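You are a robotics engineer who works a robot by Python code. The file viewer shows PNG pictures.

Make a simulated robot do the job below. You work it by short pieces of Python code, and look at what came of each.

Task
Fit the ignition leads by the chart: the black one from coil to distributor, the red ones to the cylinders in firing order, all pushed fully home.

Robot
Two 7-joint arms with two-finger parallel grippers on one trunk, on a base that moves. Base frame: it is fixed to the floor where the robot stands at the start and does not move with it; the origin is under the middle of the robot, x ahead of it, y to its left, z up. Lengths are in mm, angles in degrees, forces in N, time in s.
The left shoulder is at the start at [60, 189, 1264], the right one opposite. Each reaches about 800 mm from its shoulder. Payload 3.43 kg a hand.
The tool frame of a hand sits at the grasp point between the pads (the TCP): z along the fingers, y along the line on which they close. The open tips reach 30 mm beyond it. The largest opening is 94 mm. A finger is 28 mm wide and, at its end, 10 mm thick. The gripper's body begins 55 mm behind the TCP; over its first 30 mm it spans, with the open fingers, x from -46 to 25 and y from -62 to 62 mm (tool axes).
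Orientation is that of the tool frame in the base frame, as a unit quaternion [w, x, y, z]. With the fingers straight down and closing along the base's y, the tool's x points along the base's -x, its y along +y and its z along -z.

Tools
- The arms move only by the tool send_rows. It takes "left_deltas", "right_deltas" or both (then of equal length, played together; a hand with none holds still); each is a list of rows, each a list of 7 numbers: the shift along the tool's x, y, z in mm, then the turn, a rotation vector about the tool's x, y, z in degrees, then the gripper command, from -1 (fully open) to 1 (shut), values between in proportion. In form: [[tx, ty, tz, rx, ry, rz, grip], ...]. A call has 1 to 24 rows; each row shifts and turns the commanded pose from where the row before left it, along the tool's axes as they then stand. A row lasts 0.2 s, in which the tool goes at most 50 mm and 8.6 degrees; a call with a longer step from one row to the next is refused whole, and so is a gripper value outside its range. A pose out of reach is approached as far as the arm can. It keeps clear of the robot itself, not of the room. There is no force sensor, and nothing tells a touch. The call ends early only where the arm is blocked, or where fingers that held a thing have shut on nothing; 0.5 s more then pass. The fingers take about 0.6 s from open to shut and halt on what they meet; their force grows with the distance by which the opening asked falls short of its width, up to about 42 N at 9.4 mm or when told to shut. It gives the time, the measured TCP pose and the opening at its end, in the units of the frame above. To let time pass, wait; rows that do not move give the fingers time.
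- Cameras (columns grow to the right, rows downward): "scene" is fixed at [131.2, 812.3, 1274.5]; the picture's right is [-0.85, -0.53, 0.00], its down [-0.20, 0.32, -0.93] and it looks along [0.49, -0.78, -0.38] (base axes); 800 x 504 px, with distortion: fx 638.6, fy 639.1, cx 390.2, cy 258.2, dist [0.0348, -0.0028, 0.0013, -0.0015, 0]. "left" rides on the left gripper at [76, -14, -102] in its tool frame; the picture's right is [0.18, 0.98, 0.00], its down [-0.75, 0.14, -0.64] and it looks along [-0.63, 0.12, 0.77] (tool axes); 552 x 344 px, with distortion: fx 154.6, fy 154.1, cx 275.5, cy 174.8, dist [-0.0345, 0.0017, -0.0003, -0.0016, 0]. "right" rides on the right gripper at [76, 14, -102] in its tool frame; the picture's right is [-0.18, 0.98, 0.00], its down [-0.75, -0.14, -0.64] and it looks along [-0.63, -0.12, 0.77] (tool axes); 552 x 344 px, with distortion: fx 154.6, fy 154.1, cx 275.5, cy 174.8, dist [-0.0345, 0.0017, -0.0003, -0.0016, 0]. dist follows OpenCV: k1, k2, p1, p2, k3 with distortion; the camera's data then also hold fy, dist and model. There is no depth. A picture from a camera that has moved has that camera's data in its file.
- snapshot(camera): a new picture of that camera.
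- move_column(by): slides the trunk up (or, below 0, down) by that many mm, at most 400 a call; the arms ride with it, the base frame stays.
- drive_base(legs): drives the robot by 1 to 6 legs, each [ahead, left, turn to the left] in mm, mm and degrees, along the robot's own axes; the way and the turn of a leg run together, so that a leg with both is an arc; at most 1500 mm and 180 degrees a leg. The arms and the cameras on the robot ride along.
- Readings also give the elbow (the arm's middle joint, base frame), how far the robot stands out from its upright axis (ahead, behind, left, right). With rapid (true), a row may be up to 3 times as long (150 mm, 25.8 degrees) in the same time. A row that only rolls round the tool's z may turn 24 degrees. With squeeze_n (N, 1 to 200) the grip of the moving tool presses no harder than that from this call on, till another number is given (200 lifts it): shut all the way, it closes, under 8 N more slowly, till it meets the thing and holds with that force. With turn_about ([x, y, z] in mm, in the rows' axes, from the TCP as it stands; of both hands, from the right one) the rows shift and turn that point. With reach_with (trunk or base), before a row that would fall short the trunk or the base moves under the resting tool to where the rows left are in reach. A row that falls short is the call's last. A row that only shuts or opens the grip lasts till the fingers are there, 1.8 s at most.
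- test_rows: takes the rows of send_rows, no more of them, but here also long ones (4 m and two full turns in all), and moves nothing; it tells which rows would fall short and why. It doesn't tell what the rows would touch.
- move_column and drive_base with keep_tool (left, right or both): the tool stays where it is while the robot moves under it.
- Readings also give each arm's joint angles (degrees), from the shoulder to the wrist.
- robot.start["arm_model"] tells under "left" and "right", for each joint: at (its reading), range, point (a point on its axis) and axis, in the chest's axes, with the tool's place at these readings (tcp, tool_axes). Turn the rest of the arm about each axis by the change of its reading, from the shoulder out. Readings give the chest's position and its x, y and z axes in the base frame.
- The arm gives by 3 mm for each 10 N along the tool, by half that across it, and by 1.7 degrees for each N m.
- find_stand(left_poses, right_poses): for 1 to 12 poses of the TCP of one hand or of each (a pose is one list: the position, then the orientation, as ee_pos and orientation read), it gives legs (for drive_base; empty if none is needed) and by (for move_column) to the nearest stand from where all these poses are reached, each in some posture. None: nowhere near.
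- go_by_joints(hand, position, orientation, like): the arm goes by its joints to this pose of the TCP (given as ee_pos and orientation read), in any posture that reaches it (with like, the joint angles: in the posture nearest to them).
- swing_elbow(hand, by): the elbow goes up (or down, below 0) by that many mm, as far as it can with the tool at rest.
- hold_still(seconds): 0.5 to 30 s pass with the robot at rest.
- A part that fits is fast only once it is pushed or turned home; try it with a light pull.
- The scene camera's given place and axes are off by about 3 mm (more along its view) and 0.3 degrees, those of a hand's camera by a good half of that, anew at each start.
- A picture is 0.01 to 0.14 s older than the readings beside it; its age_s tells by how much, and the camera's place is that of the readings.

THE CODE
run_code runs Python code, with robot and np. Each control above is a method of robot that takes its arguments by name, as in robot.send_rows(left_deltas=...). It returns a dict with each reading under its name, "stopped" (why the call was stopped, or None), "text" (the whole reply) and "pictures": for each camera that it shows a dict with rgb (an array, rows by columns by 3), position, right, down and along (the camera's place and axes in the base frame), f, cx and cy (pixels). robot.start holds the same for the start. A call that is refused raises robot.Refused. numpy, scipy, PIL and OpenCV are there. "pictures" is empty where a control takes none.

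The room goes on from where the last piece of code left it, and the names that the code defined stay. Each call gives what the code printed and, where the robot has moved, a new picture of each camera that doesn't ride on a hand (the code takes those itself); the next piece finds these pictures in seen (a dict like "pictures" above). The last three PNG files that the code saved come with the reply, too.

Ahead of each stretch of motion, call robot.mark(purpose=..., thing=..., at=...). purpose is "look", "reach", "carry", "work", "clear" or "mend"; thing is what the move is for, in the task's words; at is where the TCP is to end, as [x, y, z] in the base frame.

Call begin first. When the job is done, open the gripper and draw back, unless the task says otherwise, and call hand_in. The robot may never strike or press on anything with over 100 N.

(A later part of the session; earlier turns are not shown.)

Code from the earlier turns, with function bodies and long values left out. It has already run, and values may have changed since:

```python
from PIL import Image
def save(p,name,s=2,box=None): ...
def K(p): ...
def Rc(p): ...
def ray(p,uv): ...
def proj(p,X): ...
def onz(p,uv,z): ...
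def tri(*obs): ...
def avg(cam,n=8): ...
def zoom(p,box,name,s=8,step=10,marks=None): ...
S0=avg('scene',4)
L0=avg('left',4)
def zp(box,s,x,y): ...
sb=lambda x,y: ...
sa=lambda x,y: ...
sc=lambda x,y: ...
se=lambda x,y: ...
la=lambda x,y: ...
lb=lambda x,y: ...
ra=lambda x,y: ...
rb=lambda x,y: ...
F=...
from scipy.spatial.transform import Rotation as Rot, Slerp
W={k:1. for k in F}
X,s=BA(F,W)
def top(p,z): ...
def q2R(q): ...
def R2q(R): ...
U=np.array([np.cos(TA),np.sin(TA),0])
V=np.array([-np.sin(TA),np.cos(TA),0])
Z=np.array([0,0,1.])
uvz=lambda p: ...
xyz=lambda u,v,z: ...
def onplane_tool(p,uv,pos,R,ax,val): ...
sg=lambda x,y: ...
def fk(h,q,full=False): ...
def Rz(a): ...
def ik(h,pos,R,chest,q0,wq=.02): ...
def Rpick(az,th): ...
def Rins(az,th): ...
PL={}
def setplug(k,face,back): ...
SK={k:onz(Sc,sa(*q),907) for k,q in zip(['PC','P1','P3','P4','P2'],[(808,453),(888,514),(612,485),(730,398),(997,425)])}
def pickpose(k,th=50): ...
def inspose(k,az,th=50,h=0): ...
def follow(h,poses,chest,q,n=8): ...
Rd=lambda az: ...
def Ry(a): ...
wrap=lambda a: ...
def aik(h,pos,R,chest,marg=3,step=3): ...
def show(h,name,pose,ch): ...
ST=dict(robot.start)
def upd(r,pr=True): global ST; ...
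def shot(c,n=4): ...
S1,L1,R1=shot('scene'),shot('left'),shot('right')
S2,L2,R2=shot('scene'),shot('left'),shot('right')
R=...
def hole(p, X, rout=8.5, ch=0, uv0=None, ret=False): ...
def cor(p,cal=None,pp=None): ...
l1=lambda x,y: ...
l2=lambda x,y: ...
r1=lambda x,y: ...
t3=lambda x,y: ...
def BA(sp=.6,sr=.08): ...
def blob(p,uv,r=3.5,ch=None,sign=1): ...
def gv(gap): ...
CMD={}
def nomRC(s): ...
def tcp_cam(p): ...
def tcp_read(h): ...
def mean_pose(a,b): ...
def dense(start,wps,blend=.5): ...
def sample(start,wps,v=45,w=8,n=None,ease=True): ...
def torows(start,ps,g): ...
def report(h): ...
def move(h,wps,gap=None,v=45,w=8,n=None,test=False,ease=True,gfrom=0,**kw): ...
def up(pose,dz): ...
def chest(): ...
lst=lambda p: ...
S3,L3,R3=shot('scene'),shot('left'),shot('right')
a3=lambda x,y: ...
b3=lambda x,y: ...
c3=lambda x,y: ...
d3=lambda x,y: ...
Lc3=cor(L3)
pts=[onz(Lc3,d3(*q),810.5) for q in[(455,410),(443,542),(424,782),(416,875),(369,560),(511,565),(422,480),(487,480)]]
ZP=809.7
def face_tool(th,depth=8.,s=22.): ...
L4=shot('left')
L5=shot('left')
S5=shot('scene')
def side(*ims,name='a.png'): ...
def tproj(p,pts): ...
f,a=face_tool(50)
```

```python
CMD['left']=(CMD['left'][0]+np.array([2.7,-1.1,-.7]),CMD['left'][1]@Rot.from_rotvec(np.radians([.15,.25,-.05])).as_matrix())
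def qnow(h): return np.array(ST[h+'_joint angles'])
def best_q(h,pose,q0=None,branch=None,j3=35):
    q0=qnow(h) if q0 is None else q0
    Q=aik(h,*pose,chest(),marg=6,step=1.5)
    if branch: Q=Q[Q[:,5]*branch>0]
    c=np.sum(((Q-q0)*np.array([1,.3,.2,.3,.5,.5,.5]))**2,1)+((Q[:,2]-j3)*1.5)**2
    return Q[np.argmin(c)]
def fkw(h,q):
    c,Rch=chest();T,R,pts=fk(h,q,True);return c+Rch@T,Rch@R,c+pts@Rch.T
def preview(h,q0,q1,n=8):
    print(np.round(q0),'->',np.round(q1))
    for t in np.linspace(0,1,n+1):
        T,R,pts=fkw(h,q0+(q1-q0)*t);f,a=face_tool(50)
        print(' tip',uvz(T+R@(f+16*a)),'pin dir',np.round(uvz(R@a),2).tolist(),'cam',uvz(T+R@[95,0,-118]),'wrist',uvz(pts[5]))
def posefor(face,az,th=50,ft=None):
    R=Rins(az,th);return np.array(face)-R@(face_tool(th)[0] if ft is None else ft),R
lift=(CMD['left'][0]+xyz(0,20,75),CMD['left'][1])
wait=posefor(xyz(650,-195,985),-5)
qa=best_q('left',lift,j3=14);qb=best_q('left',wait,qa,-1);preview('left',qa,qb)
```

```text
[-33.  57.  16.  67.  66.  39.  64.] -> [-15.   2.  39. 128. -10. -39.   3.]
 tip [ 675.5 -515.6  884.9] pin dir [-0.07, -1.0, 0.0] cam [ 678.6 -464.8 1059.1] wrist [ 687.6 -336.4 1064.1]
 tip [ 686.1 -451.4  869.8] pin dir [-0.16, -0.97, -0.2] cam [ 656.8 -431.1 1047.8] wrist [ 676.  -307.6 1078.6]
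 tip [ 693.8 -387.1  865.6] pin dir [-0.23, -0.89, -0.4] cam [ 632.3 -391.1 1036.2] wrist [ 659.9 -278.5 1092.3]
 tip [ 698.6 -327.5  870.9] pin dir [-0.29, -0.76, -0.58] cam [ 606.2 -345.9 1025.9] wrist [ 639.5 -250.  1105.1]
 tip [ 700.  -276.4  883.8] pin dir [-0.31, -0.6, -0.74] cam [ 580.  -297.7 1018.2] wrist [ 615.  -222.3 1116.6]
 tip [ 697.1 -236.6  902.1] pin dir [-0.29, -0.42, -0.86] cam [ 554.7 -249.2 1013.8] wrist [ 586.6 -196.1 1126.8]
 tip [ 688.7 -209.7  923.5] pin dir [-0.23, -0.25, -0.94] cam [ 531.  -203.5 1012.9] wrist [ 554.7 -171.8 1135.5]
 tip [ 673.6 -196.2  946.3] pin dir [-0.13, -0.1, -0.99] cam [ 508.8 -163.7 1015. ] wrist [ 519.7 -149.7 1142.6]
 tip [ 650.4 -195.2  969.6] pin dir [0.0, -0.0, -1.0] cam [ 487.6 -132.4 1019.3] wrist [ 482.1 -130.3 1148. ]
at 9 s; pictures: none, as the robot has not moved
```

```python
def goj(h,pose,q):
    r=upd(robot.go_by_joints(hand=h,position=[float(x) for x in pose[0]],orientation=R2q(pose[1]),like=[float(x) for x in q]),False)
    if r['stopped']: print('STOPPED',r['text']);CMD[h]=tcp_read(h);return False
    CMD[h]=pose;report(h);return True
wait=posefor(xyz(665,-190,978),-5);qb=best_q('left',wait,qa,-1,j3=45);print(qb)
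robot.mark(purpose='carry',thing='red lead 1, distributor end',at=lst(wait[0]))
move('left',[lift],v=35) and goj('left',wait,qb)
L6=shot('left');S6=shot('scene');R6=shot('right')
print(tcp_cam(L6)[0]-CMD['left'][0]);report('right')
save(L6,'l.png',3)
f,a=face_tool(50);T,R=CMD['left']
zoom(L6,(240,100,320,195),'a.png',8,marks=tproj(L6,[f,f+16*a,f-40*a]))
def zoomat(p,Xc,name,half=35,s=12,marks=None):
    pc=cor(p);u,v=proj(pc,Xc)[0].astype(int);return zoom(p,(u-half,v-half,u+half,v+half),name,s,marks=None if marks is None else proj(pc,marks))
zoomat(S6,T+R@f,'b.png',45,11,[T+R@x for x in[f,f+16*a,f-40*a]]);
```

```text
[-13.   -0.6  46.8 119.8 -13.2 -36.4   4.2]
left t 11.4 pos [ 782.  -264.3  906. ] err [ 0.4 -2.3 -1. ] rot [ 0.2  0.  -0. ] gap 15.7 q [-33.7, 56.8, 15.7, 68.5, 67.0, 38.4, 63.0] chest 1150.2
Traceback (most recent call last):
  File "code23", line 8, in <module>
    move('left',[lift],v=35) and goj('left',wait,qb)
                                 ~~~^^^^^^^^^^^^^^^^
  File "code23", line 3, in goj
    r=upd(robot.go_by_joints(hand=h,position=[float(x) for x in pose[0]],orientation=R2q(pose[1]),like=[float(x) for x in q]),False)
          ~~~~~~~~~~~~~~~~~~^^^^^^^^^^^^^^^^^^^^^^^^^^^^^^^^^^^^^^^^^^^^^^^^^^^^^^^^^^^^^^^^^^^^^^^^^^^^^^^^^^^^^^^^^^^^^^^^^
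Refused: it found no way there; nothing moved
at 11 s; pictures: scene
```

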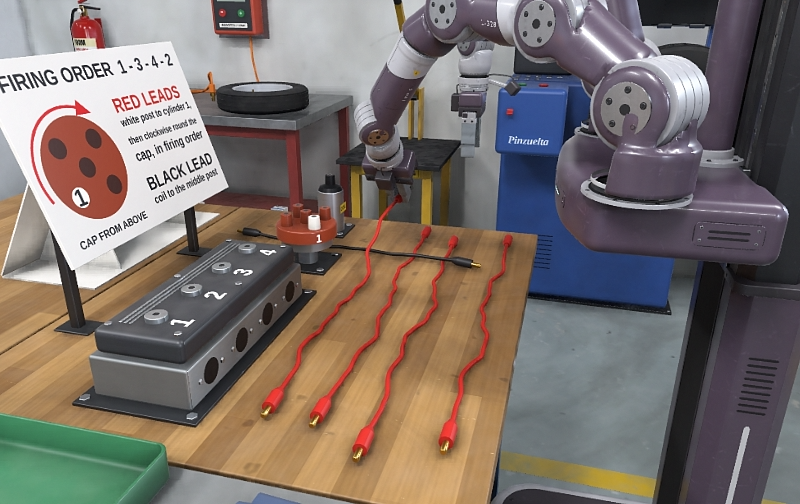

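```python
def jpath(h,start,q0,goal,q1,n=10):
    T0,R0_,_=fkw(h,q0);T1,R1_,_=fkw(h,q1);out=[]
    e0=Rot.from_matrix(start[1]@R0_.T).as_rotvec();e1=Rot.from_matrix(goal[1]@R1_.T).as_rotvec()
    for t in np.linspace(0,1,n+1)[1:]:
        T,R,_=fkw(h,q0+(q1-q0)*t)
        out.append((T+(1-t)*(start[0]-T0)+t*(goal[0]-T1),Rot.from_matrix(Rot.from_rotvec((1-t)*e0+t*e1).as_matrix()@R).as_matrix()))
    out[-1]=goal;return out
wp=jpath('left',CMD['left'],qnow('left'),wait,qb)
move('left',wp,test=True)
move('left',wp+[inspose('P1',-5,h=30),inspose('P1',-5,h=-8)],test=True)
move('left',[wait,inspose('P1',-5,h=30),inspose('P1',-5,h=-8)],test=True)
L6=shot('left');f,a=face_tool(50)
zoom(L6,(240,100,320,195),'a.png',8,marks=tproj(L6,[f,f+16*a,f-40*a]));save(L6,'l.png',3)
```

```text
18 every row is in reach
22 every row is in reach
22 every row is in reach
at 11 s; pictures: scene, a.png, l.png
```

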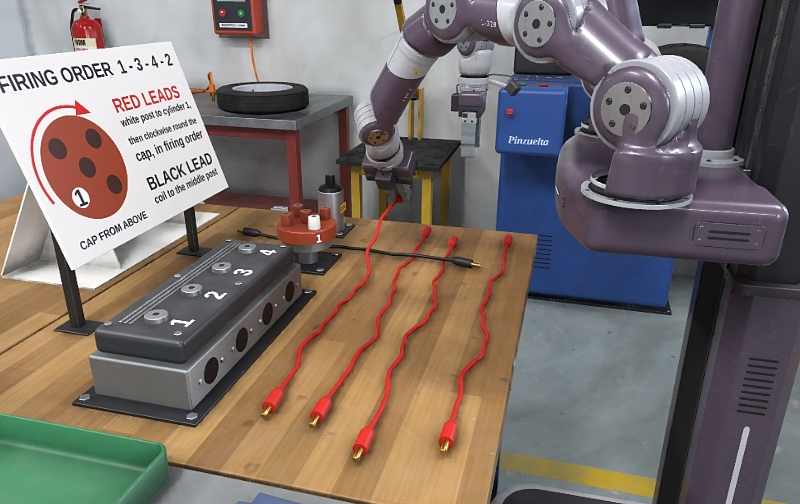

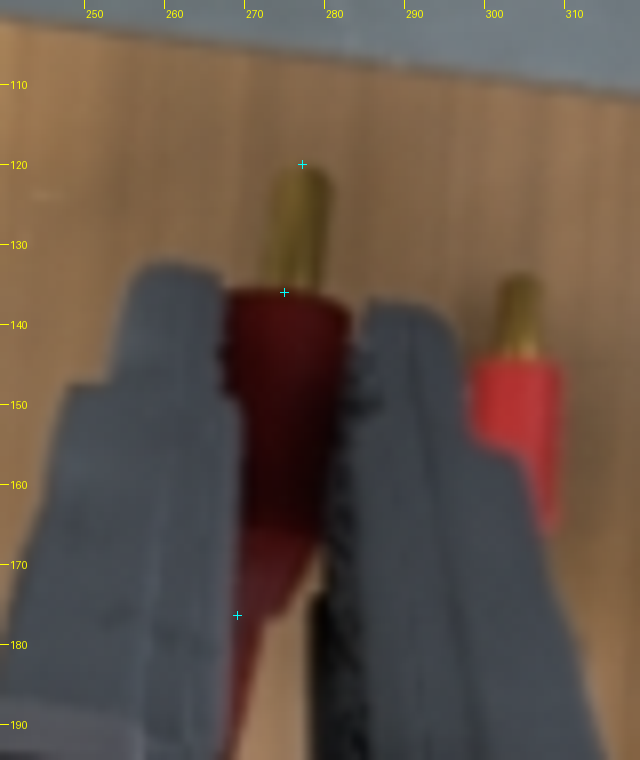

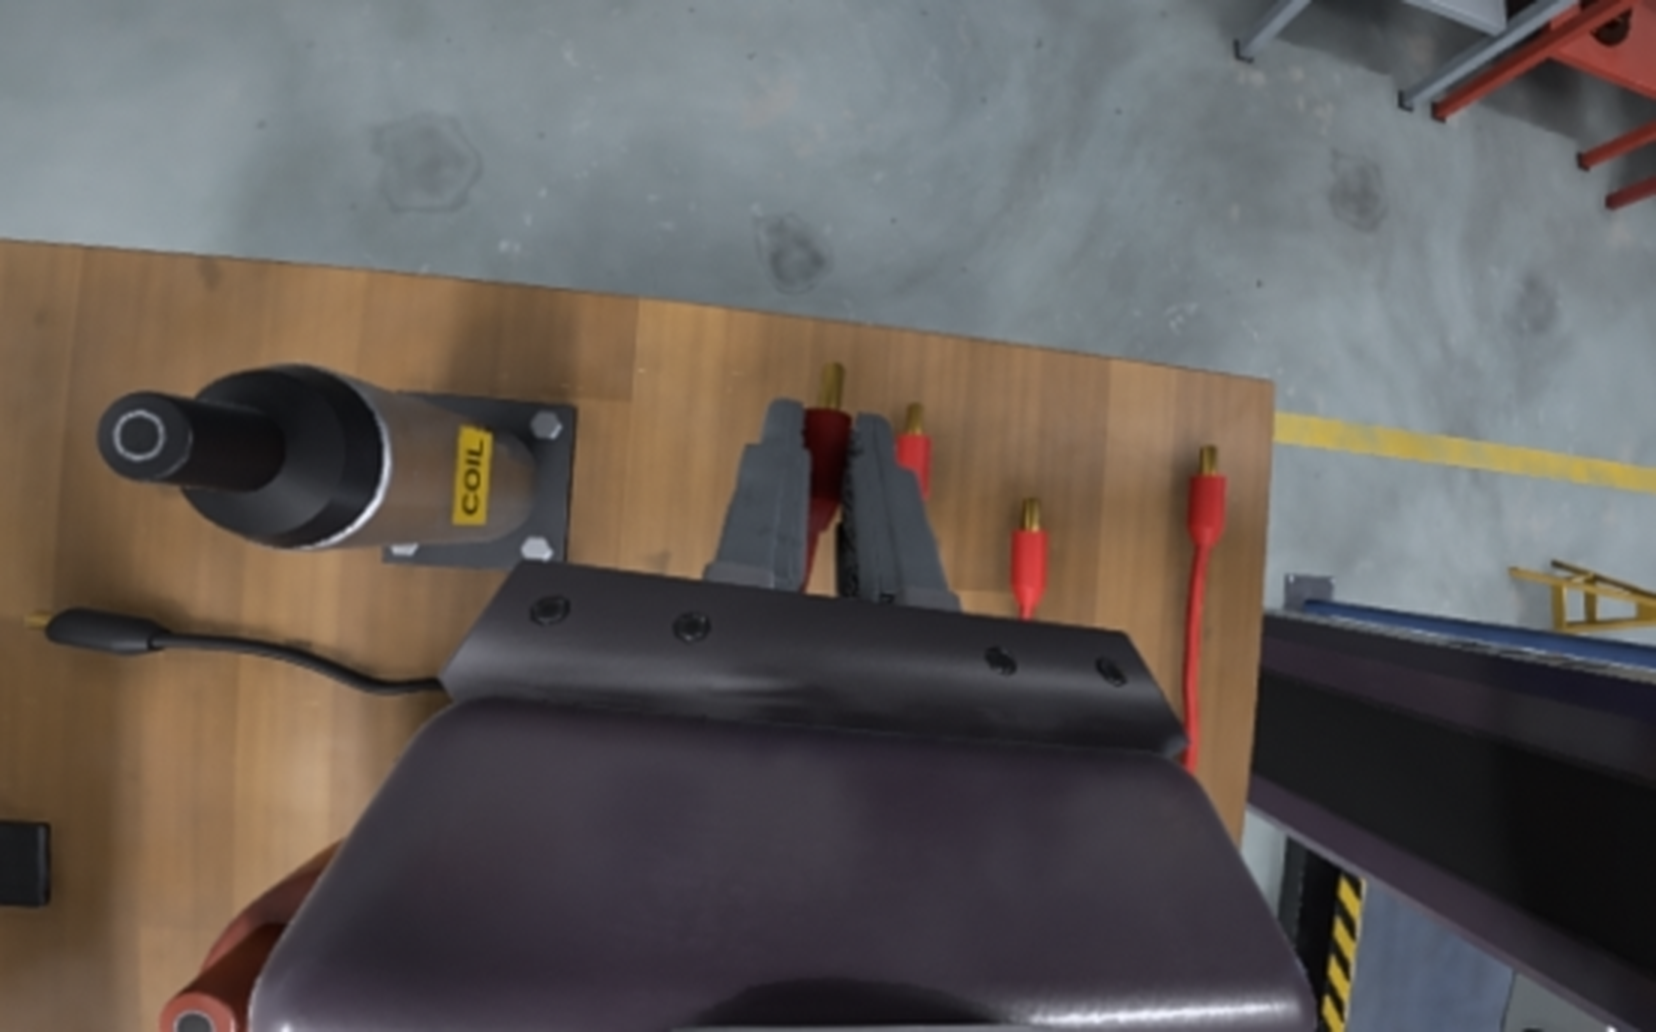

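```python
move('left',wp)
L7=shot('left');S7=shot('scene');R7=shot('right')
print(tcp_cam(L7)[0]-CMD['left'][0]);report('right')
save(L7,'l.png',3)
f,a=face_tool(50);T,R=CMD['left']
def zoomat(p,Xc,name,half=35,s=12,marks=None):
    pc=cor(p);u,v=proj(pc,Xc)[0].astype(int);return zoom(p,(u-half,v-half,u+half,v+half),name,s,marks=None if marks is None else proj(pc,marks))
side(zoom(L7,(240,100,320,195),None,8,marks=tproj(L7,[f,f+16*a,f-40*a])),zoomat(S7,T+R@f,None,45,10,[T+R@x for x in[f,f+16*a,f-40*a]]))
zoom(L6,(0,110,200,230),'b.png',8);
```

```text
left t 15.5 pos [ 669.5    2.6 1007.8] err [ 0.8 -1.3 -1.2] rot [ 0.   0.3 -0.1] gap 15.7 q [-13.5, -6.9, 55.5, 114.7, -13.6, -33.5, 5.2] chest 1151.9
[-0.2 -1.8 -1.2]
right t 15.5 pos [ 729.8 -490.4  973.6] err [ 1.3  0.2 -2.2] rot [-0.1  0.  -0.1] gap 93.9 q [39.4, 22.0, 19.4, 108.2, 0.0, 30.5, -39.4] chest 1151.9
at 16 s; pictures: scene, l.png, a.png, b.png
```

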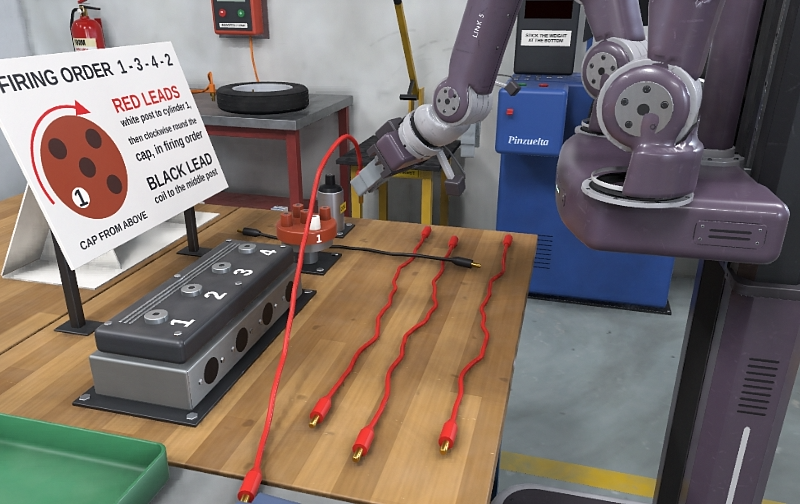

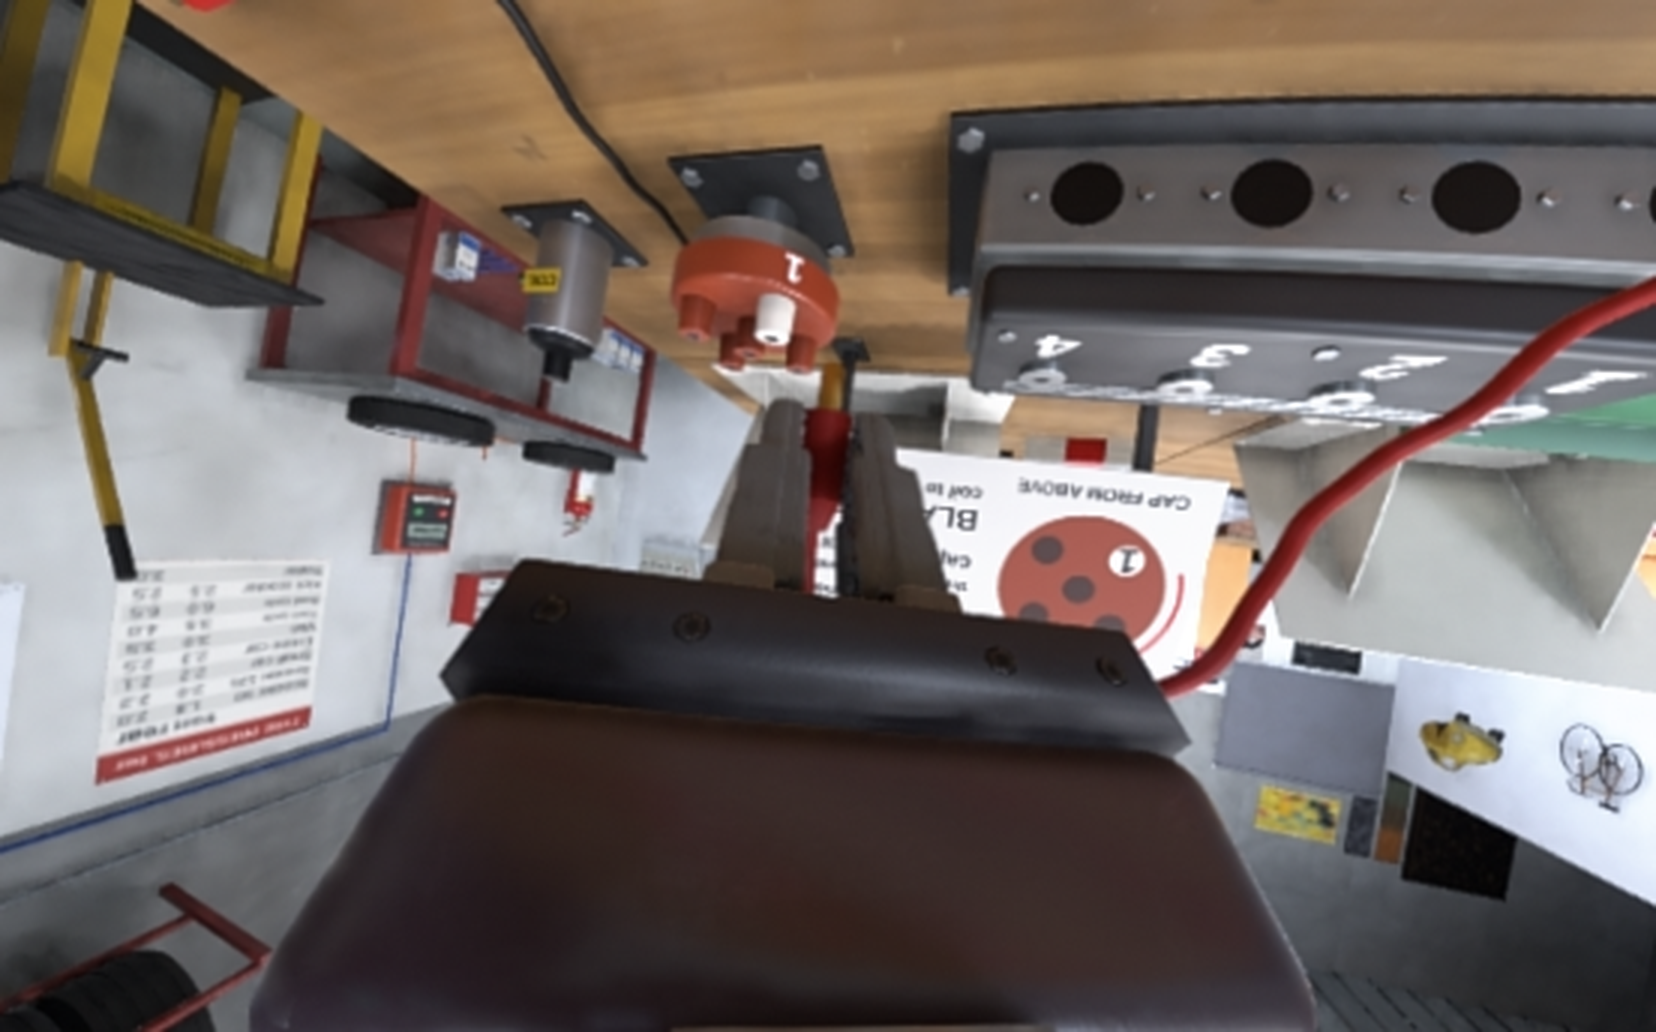

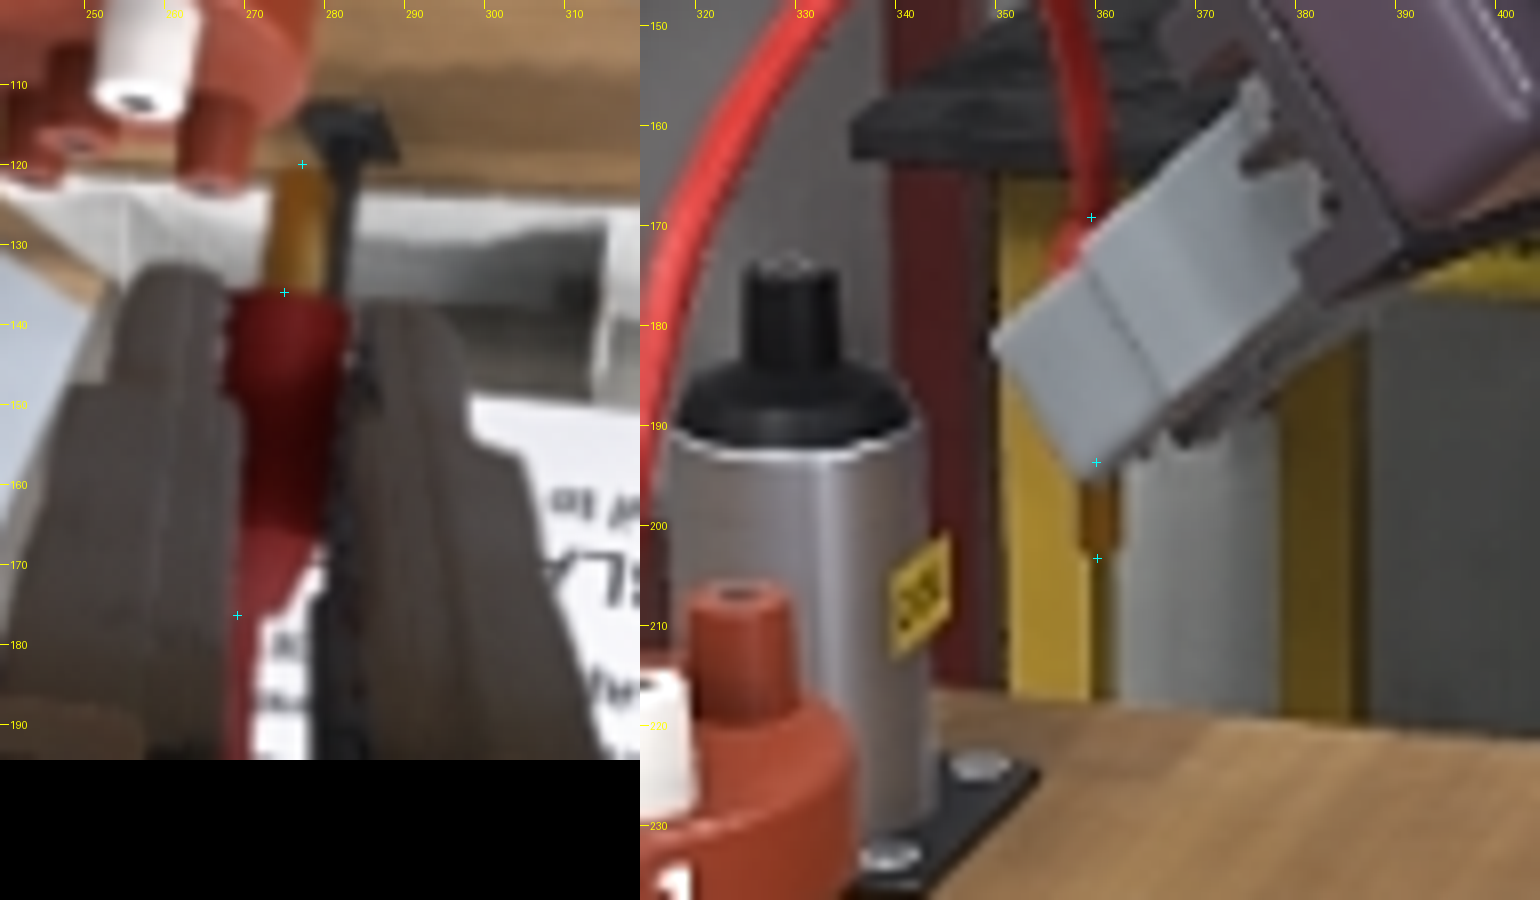

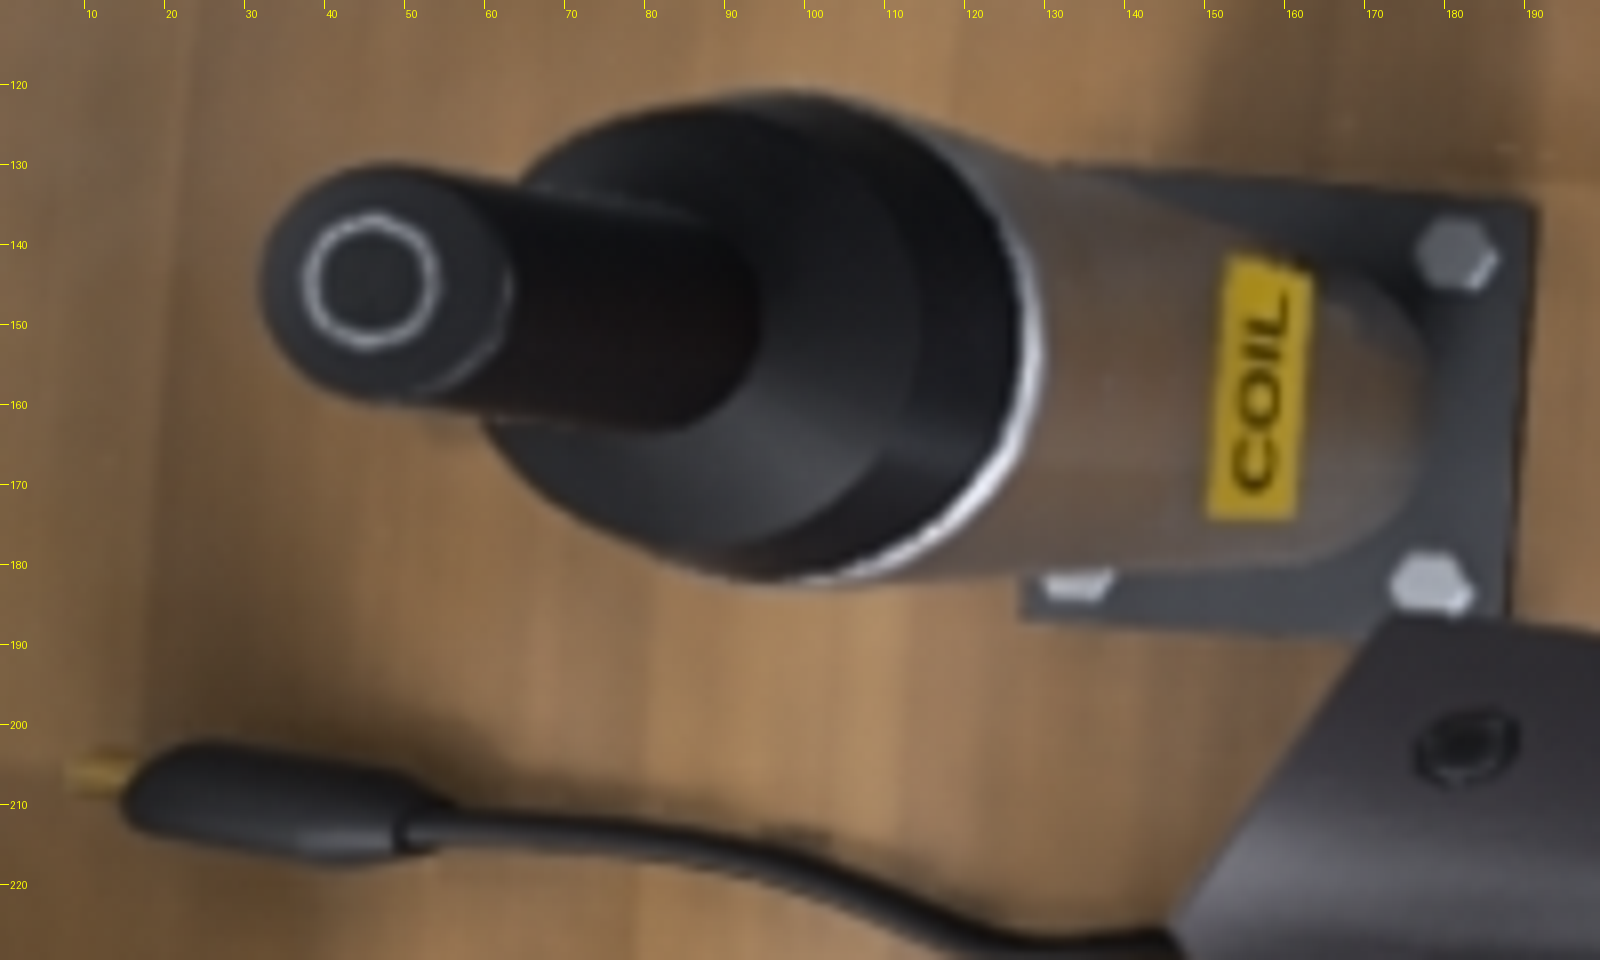

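```python
e6=lambda x,y:zp((0,110),8,x,y);e7=lambda x,y:zp((240,100),8,x,y)
F['coil'].append((L6,e6(371,281)));W['coil']=1.5
F['cb2'].append((L6,e6(1453,254)));F['cb1'].append((L6,e6(1428,582)));F['coilbase'].append((L6,e6(1537,205)));F['corner'].append((L6,t3(1275,380)))
F['K2b'].append((L6,e6(410,832)))
F['P1'].append((L7,e7(138,102)));F['PC'].append((L7,e7(76,142)))
F['port4'].append((L7,t3(1087,194)));F['port3'].append((L7,t3(1272,193)));F['port2'].append((L7,t3(1476,198)))
F['db1'].append((L7,blob(L7,t3(809,169),4.5)));F['db2'].append((L7,blob(L7,t3(692,176),4.5)));F['eb2'].append((L7,blob(L7,t3(971,139),5.5)))
F['D2t'].append((L6,t3(1209,447)));F['C2t'].append((L6,t3(1031,500)));F['B2t'].append((L6,t3(914,404)))
for k in('A2','B2','C2','D2'): F.pop(k)
BA(1.,.1)
for k in('coil','P1','PC','port2','port3','port4','db1','cb1','cb2','corner','C2t','B2t','D2t','K2b','Kface'):
    print(k,X[k],[round(float(np.linalg.norm(proj(cor(p),X[k])[0]-uv)),1) for p,uv in F[k]])
Lc6=cor(L6);t,b=onz(Lc6,e6(85,775),ZP),onz(Lc6,e6(410,832),ZP);print(t,b,np.linalg.norm(t-b))
setplug('K2',(t+b)/2+(t-b)/np.linalg.norm(b-t)*12,b);print(PL['K2'])
print(onz(cor(L1),l1(1030,778),ZP),onz(cor(L1),l1(1003,657),ZP))
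show('right','K2',pickpose('K2'),chest())
```

```text
{'scene': array([-0.52,  0.98,  1.67, -0.17,  0.25,  0.07]), 'left': array([ 1.2 ,  0.27,  0.33, -0.34,  0.28, -0.  ]), 'right': array([-0.35,  0.57,  0.96, -0.25, -0.08, -0.04])} 22.929037851434302 198
left [-1.93 -0.21 -0.16 -0.01 -0.05 -0.02]
right [ 0.23  0.28 -0.32 -0.03  0.07  0.03]
left [ 0.39  0.3   0.05 -0.02  0.    0.04]
left [ 0.25  0.27  0.19 -0.02  0.02 -0.02]
right [-0.31  0.17  0.6  -0.01 -0.05 -0.02]
left [ 0.68 -0.25 -0.01  0.01 -0.01  0.01]
left [-0.59 -0.64  0.77  0.03  0.03 -0.01]
left [ 1.15  0.74 -0.66 -0.03  0.04  0.01]
right [-0.13 -0.13  0.12  0.01 -0.03 -0.02]
PC [856.2 -57.4 905.4] [1.  0.9 1.2]
P1 [823.  -39.1 905.4] [1.  0.9 1.2]
P3 [874.5 -24.2 905.4] [1.1 0.9 1.2]
P4 [889.5 -75.7 905.4] [1.1 0.9 1.2]
P2 [837.9 -90.6 905.4] [1.  0.9 1.2]
coil [ 924.5 -223.8  925.6] [1.1 1.  1.2]
cyl1 [755.3 361.  904.4] [1.4 1.4 1.3]
cyl2 [777.6 284.1 904.4] [1.2 1.2 1.3]
cyl3 [800.  207.2 904.4] [1.1 1.1 1.3]
cyl4 [822.4 130.3 904.4] [1.1 1.  1.3]
coil [ 924.5 -223.8  925.6] [0.1, 0.1, 0.0]
P1 [823.  -39.1 905.4] [0.1, 0.1, 0.1, 0.1, 0.0]
PC [856.2 -57.4 905.4] [0.2, 0.1, 0.0, 0.3]
port2 [712.  264.7 833.8] [0.2, 0.1, 0.0, 0.4, 0.0]
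port3 [734.4 188.  833.8] [0.3, 0.3, 0.1, 0.2, 0.2, 0.2, 0.1]
port4 [757.  111.6 833.9] [0.2, 0.4, 0.1, 0.2, 0.1, 0.1]
db1 [807.2 -30.4 808.3] [0.1, 0.0, 0.3, 0.5, 0.6, 0.3]
cb1 [ 889.4 -204.1  808.2] [0.1, 0.2, 0.2, 0.4, 0.2]
cb2 [ 905.2 -258.9  808.4] [0.0, 0.1, 0.1, 0.7, 0.2, 0.2]
corner [ 539.7 -437.2  799.7] [0.2, 0.7, 0.4, 0.5]
C2t [ 670.8 -310.4  808.7] [0.2, 0.3, 0.2, 0.1, 0.2]
B2t [ 745.9 -333.8  808.4] [0.2, 0.3, 0.2, 0.1, 0.2, 0.4]
D2t [ 579.2 -376.5  809.2] [0.1, 0.4, 0.2, 0.2]
K2b [1025.6 -110.7  812.7] [0.2, 1.0, 0.9, 0.2]
Kface [ 581.5 -196.   809.8] [0.0, 0.0]
[1080.9 -100.1  809.7] [1028.9 -109.   809.7] 52.72843942487738
(array([1066.7, -102.5,  809.7]), np.float64(9.701788074754678))
[1082.7 -104.3  809.7] [1024.7 -112.6  809.7]
right K2 1 4 [  -6.   90.   17.    8.  -21.   27. -150.] [  -6.   91.    0.   33.  -30.   19. -141.]
right K2 -1 4 [ -6.  90.  17.   8. 159. -27.  30.] [ -6.  91.   0.  33. 150. -19.  39.]
at 16 s; pictures: none, as the robot has not moved
```

```python
ZP=809.3
def boxpts(x,y,z,st=7):
    g=[np.linspace(a,b,max(2,int(abs(b-a)/st)+1)) for a,b in(x,y,z)];return np.stack(np.meshgrid(*g),-1).reshape(-1,3)
def cylpts(r,z0,z1):
    return np.array([[r*np.cos(a),r*np.sin(a),z] for a in np.linspace(0,6.28,20) for z in np.arange(z0,z1,8)])
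def handpts(gap):
    g=gap/2;fi=[boxpts((-13,13),(s*g,s*(g+10)),(3,29.5),4) for s in(1,-1)]+[boxpts((-14,14),(s*g,s*(g+15)),(-55,3),5) for s in(1,-1)]
    return {'fing':np.vstack(fi),'body':np.vstack([boxpts((-25,25),(-55,55),(-108,-55)),boxpts((-46,-25),(-20,20),(-105,-65))]),'wrist':np.vstack([cylpts(36,-160,-108),cylpts(46,-245,-160)]),'cam':np.vstack([boxpts((70,108),(-35,35),(-135,-98)),boxpts((35,75),(-15,15),(-132,-112))])}
def sdbox(P_,lo,hi):
    d=np.maximum(np.array(lo)-P_,P_-np.array(hi));return np.linalg.norm(np.maximum(d,0),axis=1)+np.minimum(d.max(1),0)
def sdcyl(P_,c,r,z0,z1):
    d=np.c_[np.hypot(P_[:,0]-c[0],P_[:,1]-c[1])-r,np.maximum(z0-P_[:,2],P_[:,2]-z1)];return np.linalg.norm(np.maximum(d,0),axis=1)+np.minimum(d.max(1),0)
FILLED=[]
def obst(P_):
    Q=np.c_[P_@U,P_@V,P_[:,2]];c=uvz((SK['cyl2']+SK['cyl3'])/2)
    o={'table':P_[:,2]-801,'engine':np.minimum(sdbox(Q,[c[0]-58,c[1]-160,800],[c[0]+58,c[1]+160,899]),sdbox(Q,[c[0]-69,c[1]-163,800],[c[0]+69,c[1]+163,865])),
       'cap':sdcyl(P_,SK['PC'],58,800,882),'posts':np.min([sdcyl(P_,SK[k],11,880,905.4) for k in('PC','P1','P2','P3','P4')],0),
       'coil':np.minimum(sdcyl(P_,SK['coil'],28,800,902),sdcyl(P_,SK['coil'],11,900,925.6))}
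    e=np.array([87,0,266.]);e/=np.linalg.norm(e);n=np.array([e[2],0,-e[0]]);D=Q-[980,0,923]
    o['chart']=sdbox(np.c_[D@n,D[:,1],D@e],[0,-331,0],[5,90,282])
    for k in FILLED:o['plug'+k]=sdcyl(P_,SK[k],8.5,SK[k][2],SK[k][2]+40)
    return o
def clear(h,wps,gap,start=None,lim=40):
    hp=handpts(gap);best={};ps=sample(start or CMD[h],wps,15,4)
    for i,(p,R) in enumerate(ps):
        for n,pts in hp.items():
            for k,d in obst(p+pts@R.T).items():
                if k not in best or d.min()<best[k][0]: best[k]=(round(float(d.min()),1),n,'%d/%d'%(i+1,len(ps)))
    print({k:v for k,v in best.items() if v[0]<lim})
def arc(wp,hgt,pw=1.):
    n=len(wp);return [(p+Z*hgt*np.sin(np.pi*((i+1)/n)**pw),R) for i,(p,R) in enumerate(wp)]
PL['K2']=(np.array([1066,-104,ZP]),9.)
CMD['right']=(CMD['right'][0]+[1,0,-1.5],CMD['right'][1])
pre=up(pickpose('K2'),35);qk=best_q('right',pre,branch=1,j3=10)
wp=arc(jpath('right',CMD['right'],qnow('right'),pre,qk),55,1.5);print(qk)
for p,R in wp:print(uvz(p))
clear('right',wp+[pickpose('K2')],40);move('right',wp+[pickpose('K2')],gap=36,test=True)
```

```text
[  -6.2   80.5    8.2   35.3  -30.8   19.5 -138.9]
[ 615.9 -679.1  969.9]
[ 667.8 -676.3  969.3]
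[ 719.3 -665.2  970.2]
[ 769.1 -646.   971.1]
[ 815.8 -619.   969.7]
[ 858.3 -584.6  963.7]
[ 895.3 -543.8  950.9]
[ 925.9 -497.3  929.9]
[ 949.2 -446.2  901.2]
[ 964.6 -391.7  867.3]
{'table': (0.3, 'fing', '48/48'), 'cap': (30.6, 'body', '48/48'), 'posts': (35.5, 'wrist', '48/48'), 'coil': (28.7, 'body', '48/48'), 'chart': (25.0, 'body', '45/48')}
24 every row is in reach
at 16 s; pictures: scene
```

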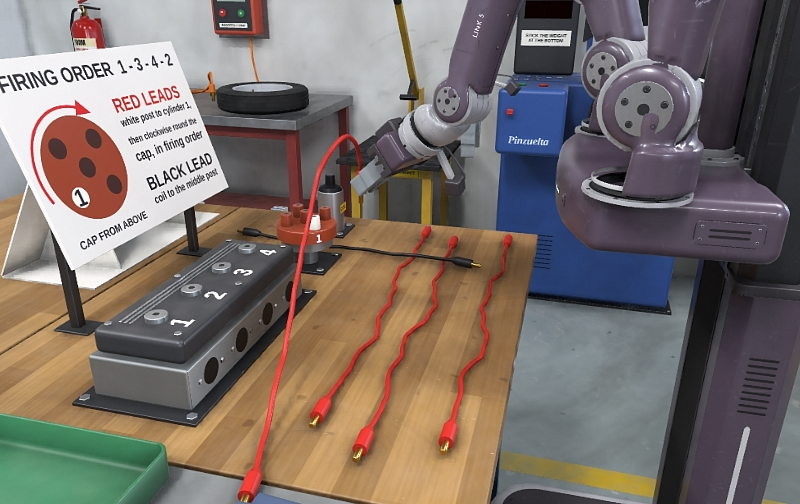

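```python
robot.mark(purpose='reach',thing='black lead, coil end',at=lst(pickpose('K2')[0]))
move('right',wp,gap=36)
R8=shot('right');S8=shot('scene');L8=shot('left')
print(tcp_cam(R8)[0]-CMD['right'][0]);report('left')
def plugpts(k):
    f,az=PL[k];a=np.array([np.cos(np.radians(az)),np.sin(np.radians(az)),0]);return [f+16*a,f,f-40*a]
save(R8,'r.png',3);zoom(R8,(225,95,335,195),'a.png',10,marks=proj(cor(R8),plugpts('K2')));
```

```text
right t 20.7 pos [1035.9 -108.3  866.1] err [ 0.5  0.6 -1.2] rot [-0.4 -0.   0.1] gap 36.3 q [-6.5, 82.6, 1.9, 41.0, -34.1, 18.6, -135.0] chest 1151.9
[0.7 0.6 0.3]
left t 20.7 pos [ 668.5    3.5 1008. ] err [-0.2 -0.4 -1. ] rot [-0.  -0.1  0.1] gap 15.7 q [-13.7, -7.2, 55.8, 114.9, -12.9, -34.0, 4.6] chest 1151.9
at 21 s; pictures: scene, r.png, a.png
```

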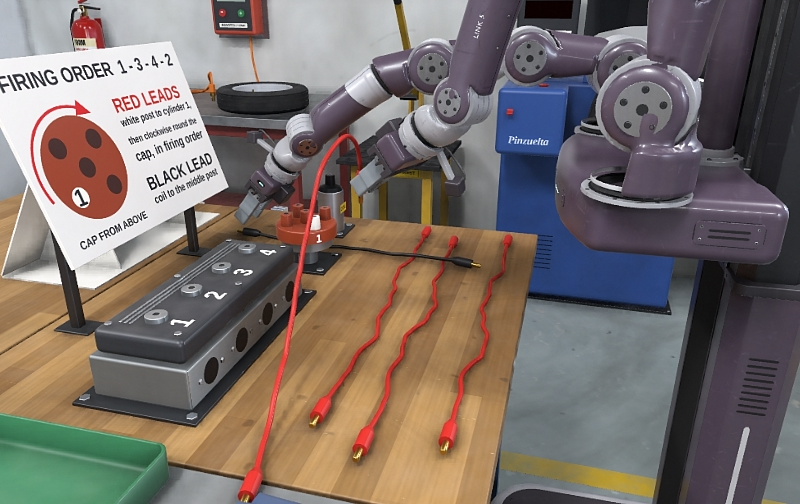

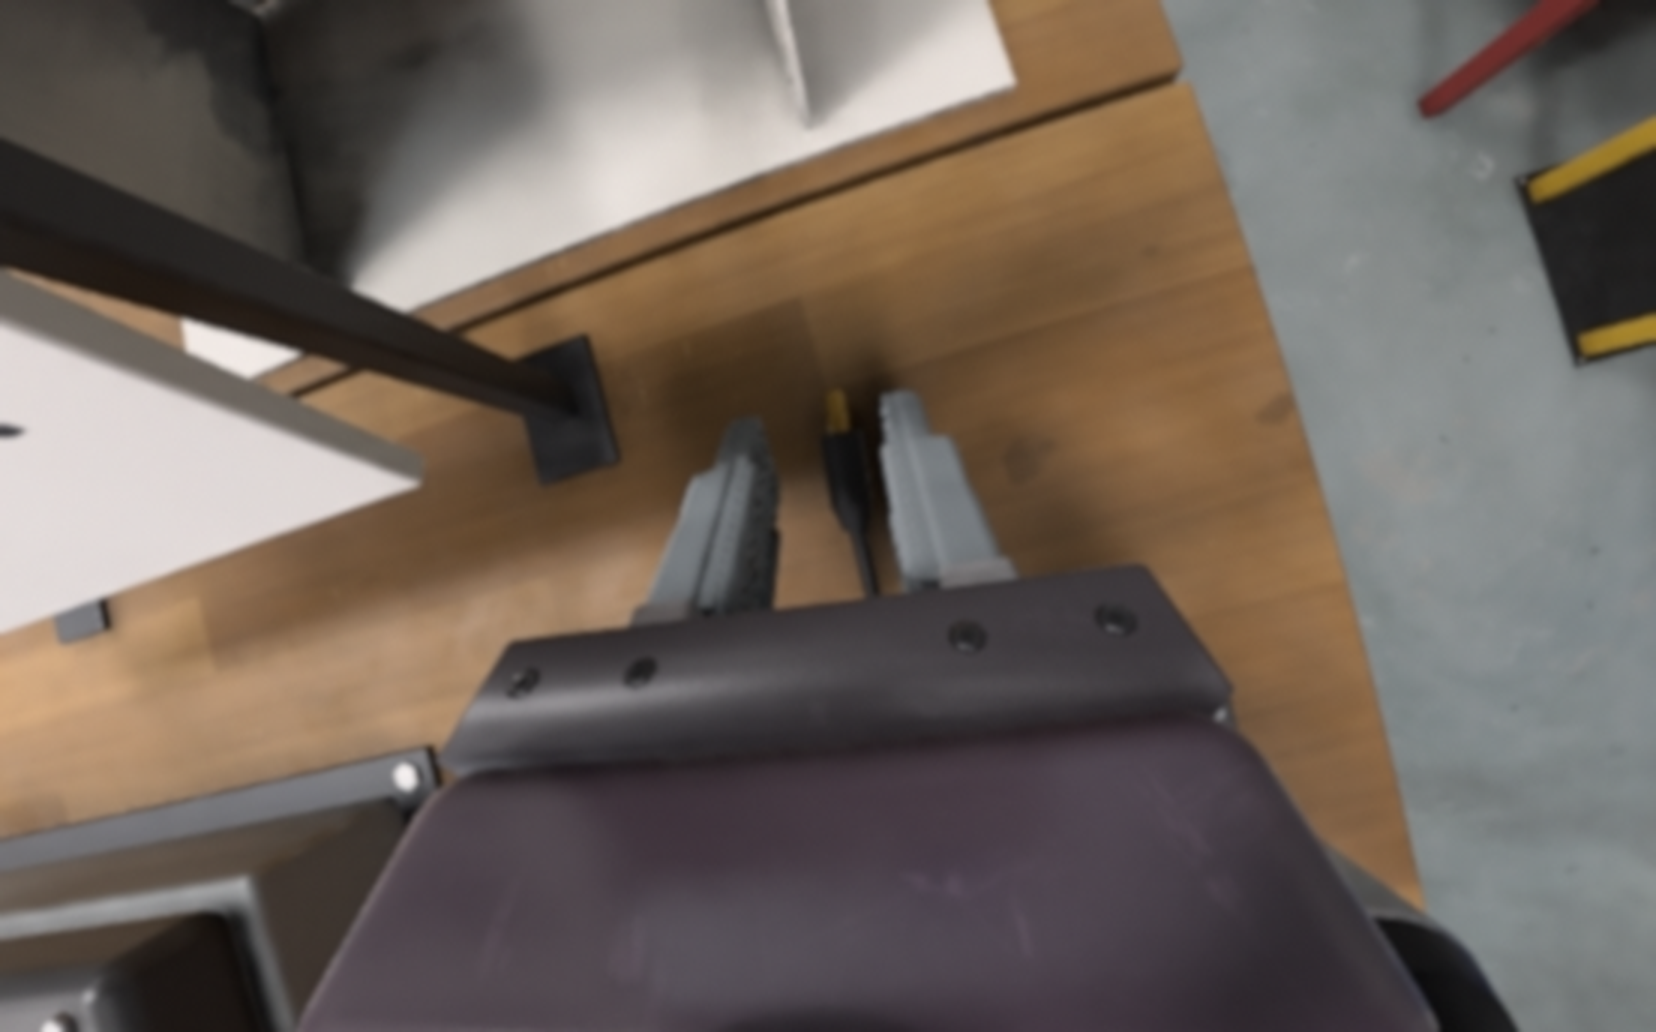

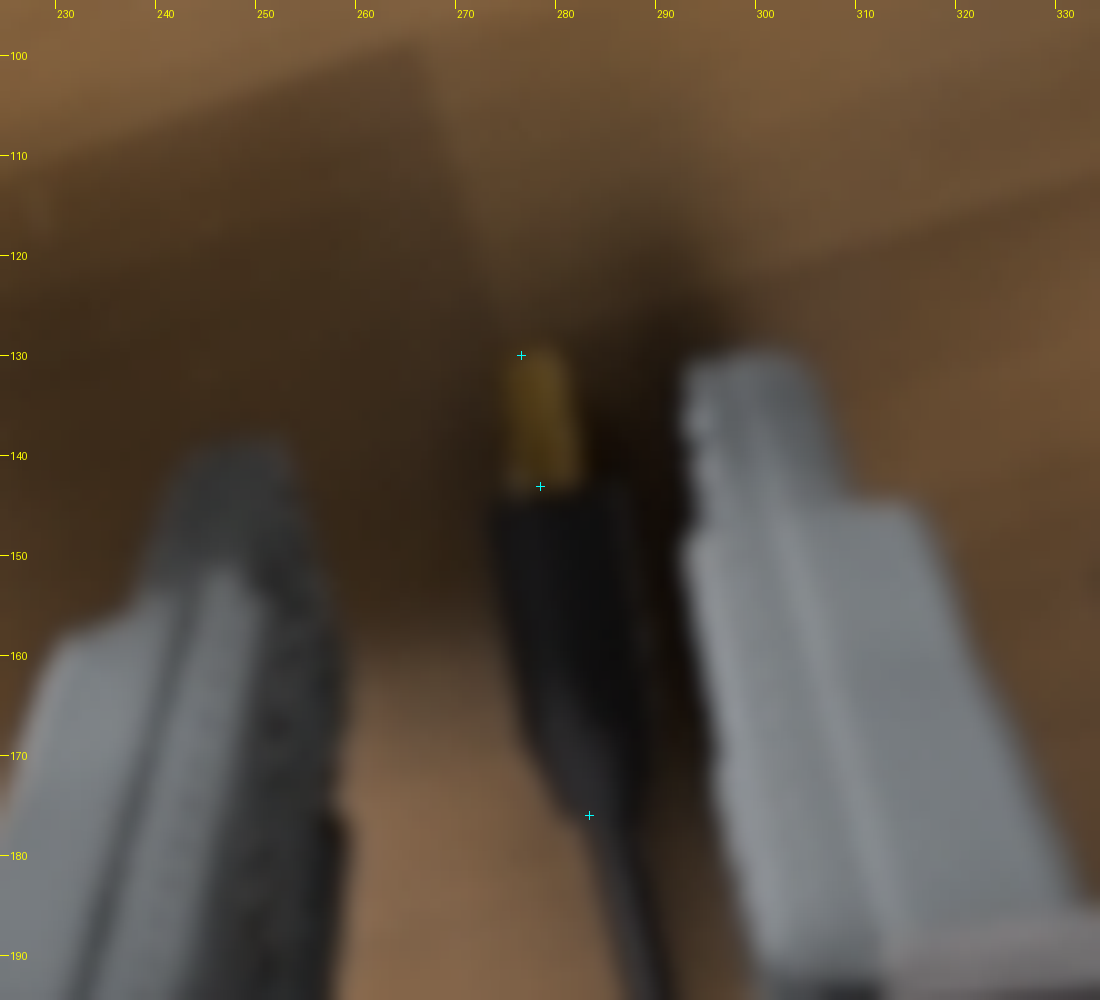

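```python
e=lambda x,y:zp((225,95),10,x,y);pc=cor(R8)
setplug('K2',onz(pc,e(556,491),ZP),onz(pc,e(608,818),ZP));print(PL['K2'])
def resync(h,p,k=.7):
    m=mean_pose(tcp_cam(p),tcp_read(h));c=CMD[h]
    CMD[h]=(c[0]+k*(m[0]-c[0]),Slerp([0,1],Rot.from_matrix([c[1],m[1]]))(k*.8).as_matrix())
resync('right',R8)
move('right',[pickpose('K2')],v=18) and move('right',[CMD['right']],gap=0,n=1)
R9=shot('right');S9=shot('scene');print(tcp_cam(R9)[0]-CMD['right'][0])
def bright(p,g=.6):
    q=dict(p);q['rgb']=(255*(p['rgb']/255.)**g).astype(np.uint8);return q
f,a=face_tool(50);T,R=CMD['right']
side(zoom(bright(R9),(235,100,315,195),None,8,marks=tproj(R9,[f,f+16*a,f-40*a])),zoomat(S9,T+R@f,None,35,10,[T+R@x for x in[f,f+16*a,f-40*a]]))
lift=(T+xyz(-25,-12,95),R);hov=inspose('coil',14,h=26)
qa=best_q('right',lift,branch=1,j3=10);qb=best_q('right',hov,qa,-1,j3=40)
wp=[lift]+arc(jpath('right',lift,qa,up(hov,12),qb),45,.8)+[hov];preview('right',qa,qb)
clear('right',wp,17);move('right',wp+[up(hov,-35)],test=True)
```

```text
(array([1065.4, -105.8,  809.3]), np.float64(9.600275325459757))
right t 21.8 pos [1035.3 -109.1  831.7] err [ 0.5  1.9 -0.6] rot [-0.1  0.1 -0.1] gap 36.3 q [-6.1, 89.6, 0.0, 36.2, -32.6, 17.5, -137.4] chest 1151.9
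right t 23.1 pos [1034.2 -110.1  832.3] err [-0.6  0.9  0. ] rot [ 0.1  0.  -0. ] gap 15.5 q [-6.0, 89.1, 0.4, 36.7, -32.9, 17.3, -137.2] chest 1151.9
[-0.4  0.2 -0.3]
[  -5.   62.   14.   54.  -39.   14. -131.] -> [  3.  22.  40.  92.   1. -24.  -1.]
 tip [ 985.6 -411.   905.3] pin dir [0.99, -0.11, 0.0] cam [ 935.6 -405.2 1079.7] wrist [ 807.7 -390.7 1085. ]
 tip [ 969.9 -417.1  908. ] pin dir [0.93, -0.36, -0.05] cam [ 914.  -446.5 1078.1] wrist [ 793.6 -402.  1089.9]
 tip [ 952.  -424.1  910.6] pin dir [0.81, -0.56, -0.17] cam [ 882.7 -482.6 1067.8] wrist [ 777.6 -413.  1094.5]
 tip [ 932.5 -431.4  913.2] pin dir [0.64, -0.69, -0.34] cam [ 843.5 -508.8 1051.1] wrist [ 759.8 -423.4 1098.9]
 tip [ 911.7 -438.5  916.1] pin dir [0.44, -0.72, -0.53] cam [ 799.5 -522.4 1031.4] wrist [ 740.1 -433.2 1102.9]
 tip [ 890.3 -445.6  919.6] pin dir [0.25, -0.65, -0.72] cam [ 754.6 -522.5 1012.4] wrist [ 718.9 -442.4 1106.6]
 tip [ 868.8 -453.   924.1] pin dir [0.09, -0.49, -0.87] cam [ 712.9 -510.6  997.1] wrist [ 696.  -450.7 1109.8]
 tip [ 847.5 -461.4  929.7] pin dir [0.01, -0.26, -0.97] cam [ 678.1 -489.9  988. ] wrist [ 671.8 -458.3 1112.7]
 tip [ 826.5 -471.6  936.6] pin dir [0.0, -0.0, -1.0] cam [ 652.2 -465.2  986.4] wrist [ 646.3 -464.8 1115. ]
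{'table': (7.5, 'fing', '1/53'), 'cap': (32.6, 'body', '1/53'), 'posts': (36.6, 'body', '1/53'), 'coil': (24.7, 'body', '1/53'), 'chart': (34.0, 'cam', '1/53')}
27 right hand would fall short: row 23 (row 23: joint 3 at its end (1 is at the shoulder); short by 24.0 mm and 5.0 degrees; another posture of the arm reaches the last pose; with reach_with the robot looks for a place from which the rows are in reach)
at 28 s; pictures: scene, a.png
```

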